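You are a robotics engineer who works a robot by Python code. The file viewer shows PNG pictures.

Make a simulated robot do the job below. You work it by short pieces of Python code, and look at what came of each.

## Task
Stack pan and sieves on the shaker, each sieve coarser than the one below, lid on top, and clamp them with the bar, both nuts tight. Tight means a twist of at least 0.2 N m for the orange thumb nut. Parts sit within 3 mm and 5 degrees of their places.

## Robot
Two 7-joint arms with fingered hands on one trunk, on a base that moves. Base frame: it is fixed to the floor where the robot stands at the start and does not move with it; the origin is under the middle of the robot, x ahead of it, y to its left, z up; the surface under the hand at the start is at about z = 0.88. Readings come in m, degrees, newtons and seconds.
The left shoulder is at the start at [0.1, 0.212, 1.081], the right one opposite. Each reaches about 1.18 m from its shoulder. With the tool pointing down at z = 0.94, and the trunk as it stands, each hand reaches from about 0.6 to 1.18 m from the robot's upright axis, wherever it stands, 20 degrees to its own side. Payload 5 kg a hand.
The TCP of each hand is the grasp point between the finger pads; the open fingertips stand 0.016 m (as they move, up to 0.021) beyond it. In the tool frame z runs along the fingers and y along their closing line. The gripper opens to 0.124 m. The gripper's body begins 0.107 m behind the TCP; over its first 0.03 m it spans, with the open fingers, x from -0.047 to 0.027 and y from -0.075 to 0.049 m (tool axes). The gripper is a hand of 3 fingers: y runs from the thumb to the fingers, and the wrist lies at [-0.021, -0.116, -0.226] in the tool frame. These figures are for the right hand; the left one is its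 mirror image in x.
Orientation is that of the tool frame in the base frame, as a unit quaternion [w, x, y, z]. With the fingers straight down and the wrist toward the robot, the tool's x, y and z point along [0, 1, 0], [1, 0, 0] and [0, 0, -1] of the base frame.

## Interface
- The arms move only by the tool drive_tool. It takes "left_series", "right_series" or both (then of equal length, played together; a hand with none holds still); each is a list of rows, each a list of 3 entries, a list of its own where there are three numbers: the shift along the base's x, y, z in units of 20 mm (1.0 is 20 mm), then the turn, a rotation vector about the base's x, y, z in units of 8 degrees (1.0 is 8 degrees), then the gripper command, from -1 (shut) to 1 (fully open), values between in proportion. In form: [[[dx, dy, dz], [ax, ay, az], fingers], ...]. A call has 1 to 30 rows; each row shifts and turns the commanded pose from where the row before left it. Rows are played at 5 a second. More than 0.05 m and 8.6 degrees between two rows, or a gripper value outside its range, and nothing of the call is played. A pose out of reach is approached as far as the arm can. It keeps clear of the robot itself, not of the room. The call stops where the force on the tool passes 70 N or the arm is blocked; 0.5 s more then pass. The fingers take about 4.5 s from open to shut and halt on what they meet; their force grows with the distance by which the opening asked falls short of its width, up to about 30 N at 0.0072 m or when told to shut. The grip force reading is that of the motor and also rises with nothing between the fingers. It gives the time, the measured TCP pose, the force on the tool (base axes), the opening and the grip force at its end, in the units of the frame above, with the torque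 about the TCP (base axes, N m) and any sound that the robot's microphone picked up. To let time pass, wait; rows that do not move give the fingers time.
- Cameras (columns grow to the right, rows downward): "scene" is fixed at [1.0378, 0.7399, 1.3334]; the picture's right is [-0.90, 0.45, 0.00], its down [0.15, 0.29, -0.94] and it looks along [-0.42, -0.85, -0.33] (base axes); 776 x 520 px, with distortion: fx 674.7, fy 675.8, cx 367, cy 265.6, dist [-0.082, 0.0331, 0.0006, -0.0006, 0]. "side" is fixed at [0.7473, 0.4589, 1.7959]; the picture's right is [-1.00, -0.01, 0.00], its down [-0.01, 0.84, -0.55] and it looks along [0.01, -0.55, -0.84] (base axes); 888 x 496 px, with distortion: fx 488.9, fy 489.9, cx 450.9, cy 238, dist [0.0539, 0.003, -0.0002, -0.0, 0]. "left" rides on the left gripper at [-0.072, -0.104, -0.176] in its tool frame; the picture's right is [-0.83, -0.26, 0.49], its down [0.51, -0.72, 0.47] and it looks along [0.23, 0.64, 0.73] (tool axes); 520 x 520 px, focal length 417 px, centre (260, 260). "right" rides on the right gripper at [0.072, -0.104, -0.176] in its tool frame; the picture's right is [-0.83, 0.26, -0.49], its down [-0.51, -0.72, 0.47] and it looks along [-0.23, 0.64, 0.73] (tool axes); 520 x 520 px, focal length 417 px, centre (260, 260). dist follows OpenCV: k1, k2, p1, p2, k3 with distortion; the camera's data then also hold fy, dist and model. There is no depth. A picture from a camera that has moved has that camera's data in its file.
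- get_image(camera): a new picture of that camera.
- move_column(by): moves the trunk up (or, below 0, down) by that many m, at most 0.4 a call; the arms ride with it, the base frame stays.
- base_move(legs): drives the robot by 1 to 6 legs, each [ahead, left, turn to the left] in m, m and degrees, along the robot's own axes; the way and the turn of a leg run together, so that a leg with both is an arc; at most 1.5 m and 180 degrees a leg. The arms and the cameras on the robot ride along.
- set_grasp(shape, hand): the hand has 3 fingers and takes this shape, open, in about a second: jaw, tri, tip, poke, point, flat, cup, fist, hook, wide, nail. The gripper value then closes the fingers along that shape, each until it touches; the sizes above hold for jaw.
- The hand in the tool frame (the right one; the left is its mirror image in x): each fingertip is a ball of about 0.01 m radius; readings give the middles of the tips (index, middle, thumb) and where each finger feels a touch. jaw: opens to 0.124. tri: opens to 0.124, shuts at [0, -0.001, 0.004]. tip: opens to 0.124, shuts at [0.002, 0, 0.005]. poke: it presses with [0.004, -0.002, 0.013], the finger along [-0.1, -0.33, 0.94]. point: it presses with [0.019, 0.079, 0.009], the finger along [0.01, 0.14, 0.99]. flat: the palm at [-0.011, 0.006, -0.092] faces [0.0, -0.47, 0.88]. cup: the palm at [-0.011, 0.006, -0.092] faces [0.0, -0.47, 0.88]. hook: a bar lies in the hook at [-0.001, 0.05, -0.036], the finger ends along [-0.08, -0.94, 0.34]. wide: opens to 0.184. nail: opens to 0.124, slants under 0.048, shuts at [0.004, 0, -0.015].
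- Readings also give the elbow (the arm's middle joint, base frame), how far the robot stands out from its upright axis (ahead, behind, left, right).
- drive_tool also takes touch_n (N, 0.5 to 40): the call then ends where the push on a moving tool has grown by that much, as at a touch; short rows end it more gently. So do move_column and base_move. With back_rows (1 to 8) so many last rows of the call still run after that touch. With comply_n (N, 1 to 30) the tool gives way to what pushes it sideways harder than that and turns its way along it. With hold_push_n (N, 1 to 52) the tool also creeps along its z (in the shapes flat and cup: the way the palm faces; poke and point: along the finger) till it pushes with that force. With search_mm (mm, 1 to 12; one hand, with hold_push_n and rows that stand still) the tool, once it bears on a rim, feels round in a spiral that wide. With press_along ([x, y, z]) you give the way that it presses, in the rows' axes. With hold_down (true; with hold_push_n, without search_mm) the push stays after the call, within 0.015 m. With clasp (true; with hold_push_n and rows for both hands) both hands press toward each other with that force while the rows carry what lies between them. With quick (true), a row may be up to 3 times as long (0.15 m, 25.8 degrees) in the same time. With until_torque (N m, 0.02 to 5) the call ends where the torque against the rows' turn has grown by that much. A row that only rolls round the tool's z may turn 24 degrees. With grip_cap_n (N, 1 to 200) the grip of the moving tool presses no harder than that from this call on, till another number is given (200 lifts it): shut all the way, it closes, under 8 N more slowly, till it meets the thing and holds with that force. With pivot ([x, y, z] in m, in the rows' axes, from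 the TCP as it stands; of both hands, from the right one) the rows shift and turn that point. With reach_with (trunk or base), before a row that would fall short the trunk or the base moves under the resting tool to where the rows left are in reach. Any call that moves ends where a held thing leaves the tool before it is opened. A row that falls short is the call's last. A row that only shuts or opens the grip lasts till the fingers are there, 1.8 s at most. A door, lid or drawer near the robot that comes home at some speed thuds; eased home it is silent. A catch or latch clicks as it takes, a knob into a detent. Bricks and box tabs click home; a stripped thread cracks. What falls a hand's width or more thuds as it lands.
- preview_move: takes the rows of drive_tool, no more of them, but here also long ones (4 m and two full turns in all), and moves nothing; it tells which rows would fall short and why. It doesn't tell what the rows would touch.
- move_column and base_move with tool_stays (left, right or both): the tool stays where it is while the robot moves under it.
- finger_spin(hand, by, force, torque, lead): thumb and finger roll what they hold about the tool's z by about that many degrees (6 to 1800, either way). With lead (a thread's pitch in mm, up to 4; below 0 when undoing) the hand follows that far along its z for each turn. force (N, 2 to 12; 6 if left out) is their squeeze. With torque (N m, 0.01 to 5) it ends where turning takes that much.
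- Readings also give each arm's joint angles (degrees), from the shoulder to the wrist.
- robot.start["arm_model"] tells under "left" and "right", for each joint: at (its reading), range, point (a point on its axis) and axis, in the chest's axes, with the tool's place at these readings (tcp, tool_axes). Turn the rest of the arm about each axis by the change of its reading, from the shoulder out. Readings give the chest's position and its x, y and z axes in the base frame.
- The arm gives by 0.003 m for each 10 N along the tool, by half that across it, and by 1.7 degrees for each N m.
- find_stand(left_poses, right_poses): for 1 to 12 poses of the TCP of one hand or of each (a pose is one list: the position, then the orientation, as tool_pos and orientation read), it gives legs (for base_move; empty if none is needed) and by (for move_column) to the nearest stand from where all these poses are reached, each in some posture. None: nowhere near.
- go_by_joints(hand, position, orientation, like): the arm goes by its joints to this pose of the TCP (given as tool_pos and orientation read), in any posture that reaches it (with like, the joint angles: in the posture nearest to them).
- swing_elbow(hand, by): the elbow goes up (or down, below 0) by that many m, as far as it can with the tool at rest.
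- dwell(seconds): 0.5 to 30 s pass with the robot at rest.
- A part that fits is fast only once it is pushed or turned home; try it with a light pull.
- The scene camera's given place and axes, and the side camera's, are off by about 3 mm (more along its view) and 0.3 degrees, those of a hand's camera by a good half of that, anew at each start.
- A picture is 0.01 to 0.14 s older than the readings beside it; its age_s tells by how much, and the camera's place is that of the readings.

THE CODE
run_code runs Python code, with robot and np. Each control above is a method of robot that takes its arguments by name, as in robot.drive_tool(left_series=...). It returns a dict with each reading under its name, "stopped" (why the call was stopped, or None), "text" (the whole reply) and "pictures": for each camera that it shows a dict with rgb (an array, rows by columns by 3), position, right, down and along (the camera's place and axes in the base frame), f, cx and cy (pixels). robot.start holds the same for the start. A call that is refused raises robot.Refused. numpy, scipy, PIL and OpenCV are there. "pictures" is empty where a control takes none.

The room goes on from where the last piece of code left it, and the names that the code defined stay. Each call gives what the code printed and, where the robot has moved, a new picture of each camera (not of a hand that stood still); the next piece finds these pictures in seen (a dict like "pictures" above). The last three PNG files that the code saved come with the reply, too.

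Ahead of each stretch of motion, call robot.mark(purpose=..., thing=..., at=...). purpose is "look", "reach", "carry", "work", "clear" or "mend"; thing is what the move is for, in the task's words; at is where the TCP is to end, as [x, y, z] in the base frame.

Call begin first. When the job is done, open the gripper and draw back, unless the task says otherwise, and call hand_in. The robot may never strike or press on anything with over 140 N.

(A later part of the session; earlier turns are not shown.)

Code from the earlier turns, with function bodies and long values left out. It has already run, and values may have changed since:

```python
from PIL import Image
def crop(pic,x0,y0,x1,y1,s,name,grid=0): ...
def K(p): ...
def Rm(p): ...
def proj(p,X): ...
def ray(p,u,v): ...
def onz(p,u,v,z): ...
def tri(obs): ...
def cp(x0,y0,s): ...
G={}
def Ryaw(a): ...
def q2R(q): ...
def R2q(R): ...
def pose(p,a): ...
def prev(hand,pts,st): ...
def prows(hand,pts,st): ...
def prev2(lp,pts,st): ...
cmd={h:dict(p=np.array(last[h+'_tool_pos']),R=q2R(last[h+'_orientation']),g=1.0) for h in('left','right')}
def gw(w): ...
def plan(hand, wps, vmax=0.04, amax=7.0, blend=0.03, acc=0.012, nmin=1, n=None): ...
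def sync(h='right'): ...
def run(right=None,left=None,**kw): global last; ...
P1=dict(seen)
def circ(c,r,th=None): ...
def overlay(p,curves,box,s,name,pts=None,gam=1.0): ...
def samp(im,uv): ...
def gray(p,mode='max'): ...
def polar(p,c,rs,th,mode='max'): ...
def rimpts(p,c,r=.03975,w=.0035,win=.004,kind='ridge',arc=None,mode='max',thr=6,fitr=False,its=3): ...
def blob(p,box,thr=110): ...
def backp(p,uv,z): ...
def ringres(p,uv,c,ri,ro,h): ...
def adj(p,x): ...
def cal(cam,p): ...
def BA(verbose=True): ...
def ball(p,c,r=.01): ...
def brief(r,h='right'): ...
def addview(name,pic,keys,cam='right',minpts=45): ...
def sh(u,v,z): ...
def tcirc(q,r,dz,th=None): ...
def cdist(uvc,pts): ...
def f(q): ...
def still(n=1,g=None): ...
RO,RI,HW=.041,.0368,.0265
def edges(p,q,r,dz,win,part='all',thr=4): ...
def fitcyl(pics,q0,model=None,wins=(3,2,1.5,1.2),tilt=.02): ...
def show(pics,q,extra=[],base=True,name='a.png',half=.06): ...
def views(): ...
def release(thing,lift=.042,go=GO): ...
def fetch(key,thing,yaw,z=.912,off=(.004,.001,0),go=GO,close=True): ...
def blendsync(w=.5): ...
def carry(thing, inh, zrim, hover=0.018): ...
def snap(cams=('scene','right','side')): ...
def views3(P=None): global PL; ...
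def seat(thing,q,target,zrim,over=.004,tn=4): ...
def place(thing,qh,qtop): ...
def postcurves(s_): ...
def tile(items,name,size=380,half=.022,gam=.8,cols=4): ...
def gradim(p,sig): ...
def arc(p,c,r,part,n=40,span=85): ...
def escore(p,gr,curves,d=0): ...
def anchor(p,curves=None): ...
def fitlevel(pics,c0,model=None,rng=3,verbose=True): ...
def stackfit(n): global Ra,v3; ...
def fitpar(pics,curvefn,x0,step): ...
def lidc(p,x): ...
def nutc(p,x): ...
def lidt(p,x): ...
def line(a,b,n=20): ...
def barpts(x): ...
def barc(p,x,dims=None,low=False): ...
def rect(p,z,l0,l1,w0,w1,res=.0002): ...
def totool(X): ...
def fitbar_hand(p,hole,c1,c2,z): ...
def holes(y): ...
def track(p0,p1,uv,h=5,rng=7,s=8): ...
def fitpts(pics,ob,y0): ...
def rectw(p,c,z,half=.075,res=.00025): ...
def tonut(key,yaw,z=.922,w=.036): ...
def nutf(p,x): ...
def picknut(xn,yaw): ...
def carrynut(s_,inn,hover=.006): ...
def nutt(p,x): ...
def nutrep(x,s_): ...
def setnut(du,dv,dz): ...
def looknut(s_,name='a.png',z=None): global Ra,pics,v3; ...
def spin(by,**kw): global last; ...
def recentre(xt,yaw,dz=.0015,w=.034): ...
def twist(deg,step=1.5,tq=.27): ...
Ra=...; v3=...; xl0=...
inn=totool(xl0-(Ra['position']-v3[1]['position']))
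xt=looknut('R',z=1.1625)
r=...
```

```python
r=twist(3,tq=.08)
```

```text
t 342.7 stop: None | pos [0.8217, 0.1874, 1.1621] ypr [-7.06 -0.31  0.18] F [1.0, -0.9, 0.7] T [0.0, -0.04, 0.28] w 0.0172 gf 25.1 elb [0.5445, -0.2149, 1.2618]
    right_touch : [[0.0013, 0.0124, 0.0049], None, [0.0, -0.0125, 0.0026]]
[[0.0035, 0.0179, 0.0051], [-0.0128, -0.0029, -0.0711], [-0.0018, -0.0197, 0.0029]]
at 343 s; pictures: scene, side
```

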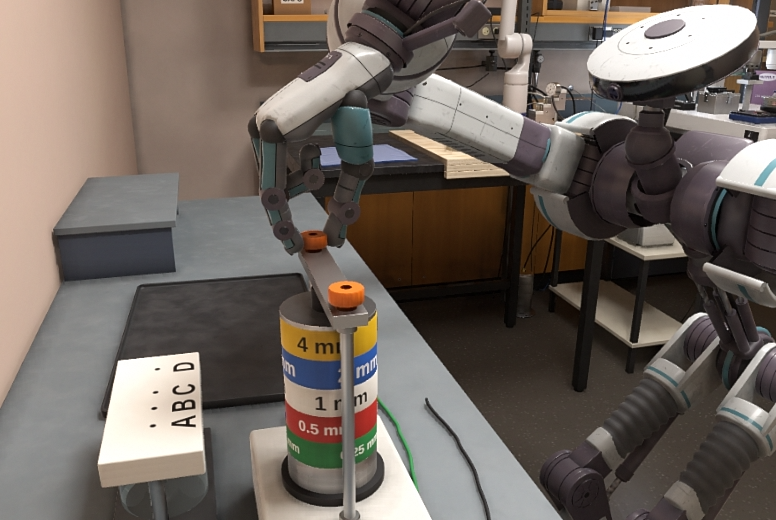

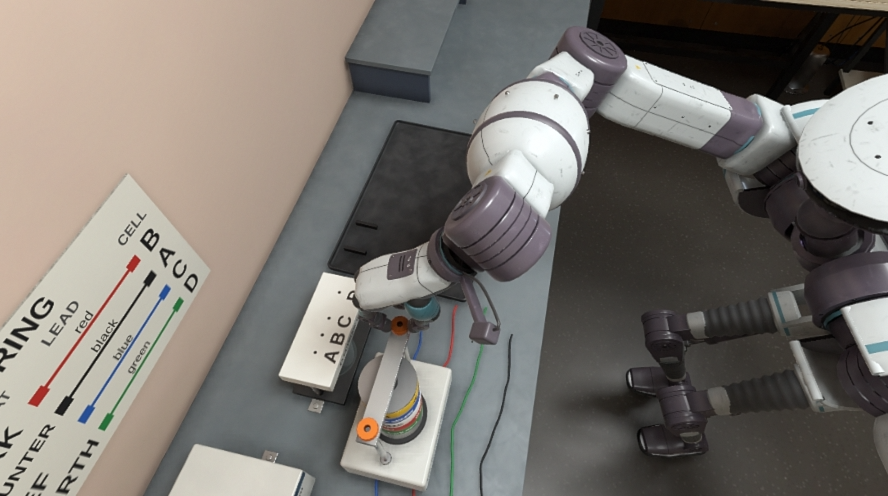

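```python
p=cmd['right']['p'].copy();end=np.array([.74,.02,1.2])
robot.mark(purpose='clear',thing='thumb nut',at=end.tolist())
rows=still(1,gw(.042));cmd['right']['g']=gw(.042)
r=run(rows+plan('right',[(p+[0,0,.045],cmd['right']['R'],gw(.06)),(end,0,1)],vmax=.035,acc=.01,blend=.018))
v3=views3();Ps=[v3[0],v3[2]]
for i in range(6): fitlevel(Ps,np.r_[G['ring'][:2],.9848+.026*i],model=[(RO,-.026,'near'),(RO,0,'near')],rng=2)
for s_ in'LR':
    x=fitpar(Ps,lambda p,x:nutf(p,x),np.r_[G[f'post{s_}_top'][:2],1.162],[.001]*3);print(s_,x,(x[:2]-G[f'post{s_}_top'][:2])*1e3)
overlay(v3[0],[],(250,215,420,520),4,'a.png',gam=.9)
Image.fromarray(np.clip(abs(PL['side']['rgb'].astype(int)-P1['side']['rgb'])*3,0,255).astype(np.uint8)).save('b.png')
```

```text
t 346.4 stop: None | pos [0.7391, 0.0186, 1.1986] ypr [-0.65  0.    0.16] F [0.4, 0.7, -0.7] T [0.0, -0.03, 0.03] w 0.0937 gf 0.1 elb [0.5074, -0.3927, 1.2573]
level fit [0.834  0.2539 0.9847] off axis mm [-0.5 -1.2]
level fit [0.8338 0.2535 1.0104] off axis mm [-0.7 -1.6]
level fit [0.834  0.2545 1.0362] off axis mm [-0.4 -0.6]
level fit [0.8345 0.2551 1.0626] off axis mm [0. 0.]
level fit [0.8349 0.2548 1.0885] off axis mm [ 0.4 -0.2]
level fit [0.8349 0.2535 1.114 ] off axis mm [ 0.4 -1.5]
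L [0.8493 0.3233 1.1623] [0.0536 0.1048]
R [0.8197 0.1867 1.1624] [ 0.0271 -0.0393]
at 347 s; pictures: scene, right, side, a.png, b.png
```

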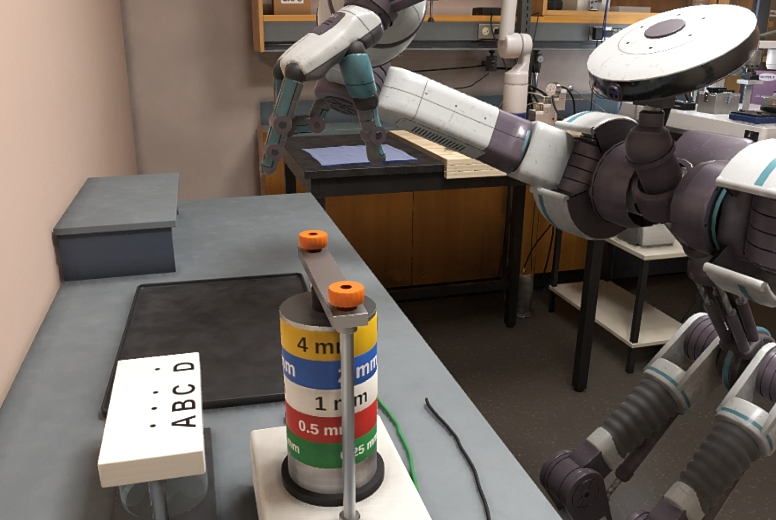

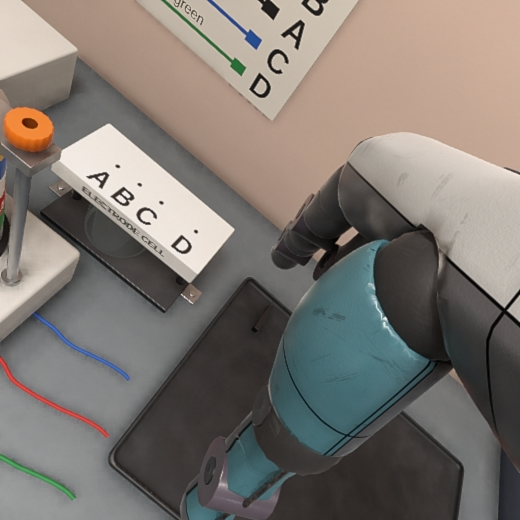

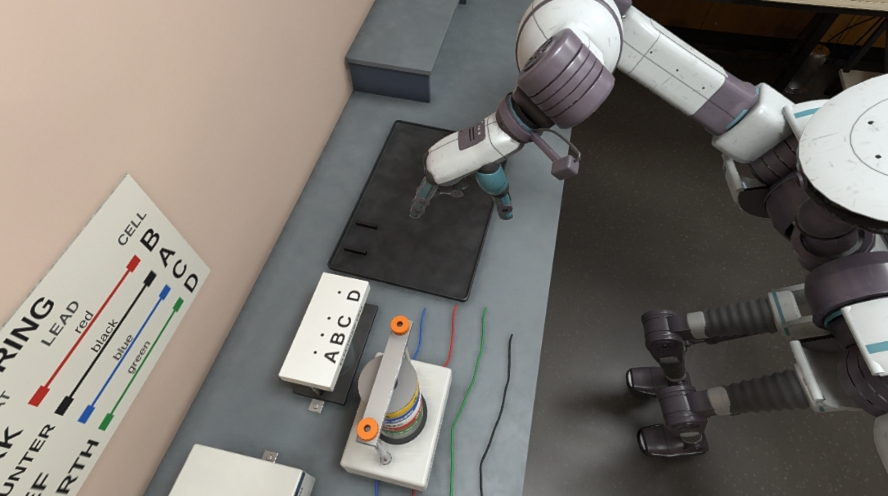

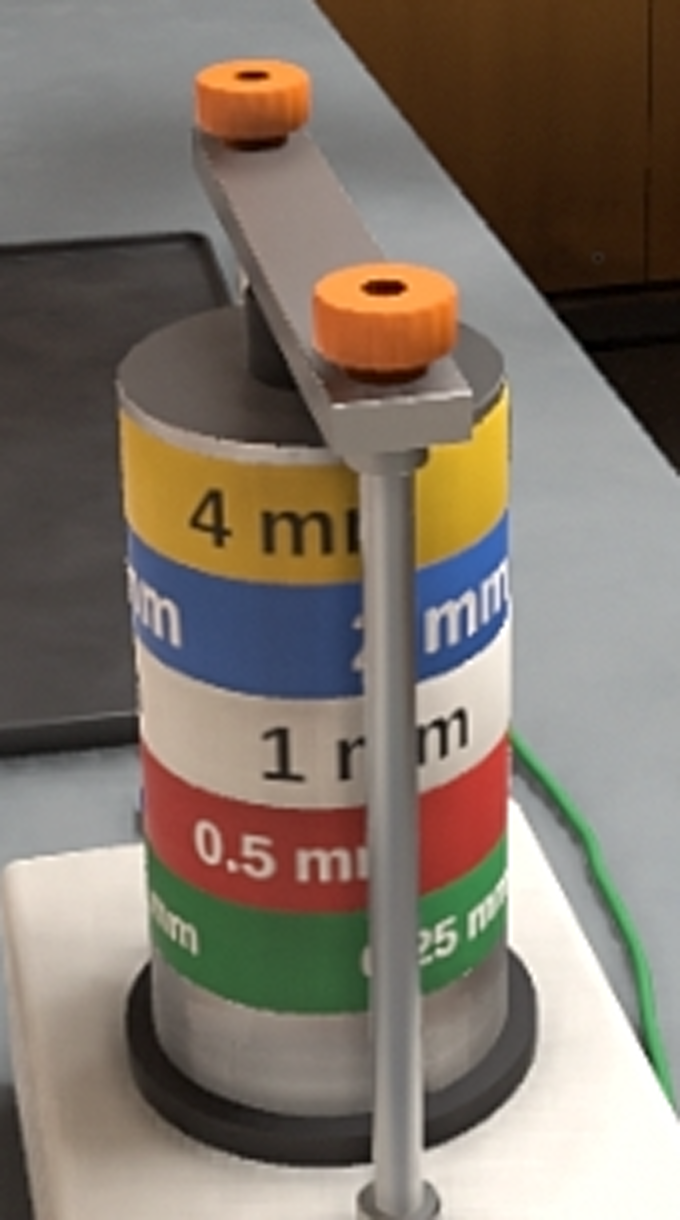

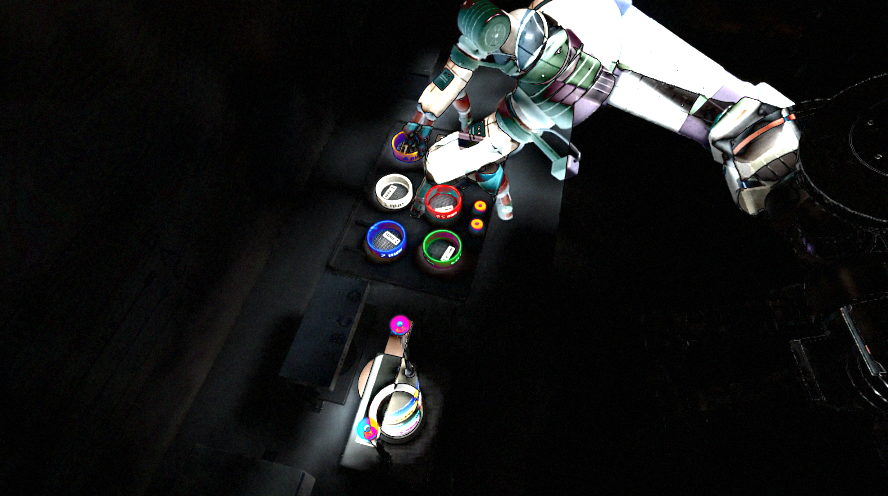

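Request:
hand_in()

```text
Handed in.
```

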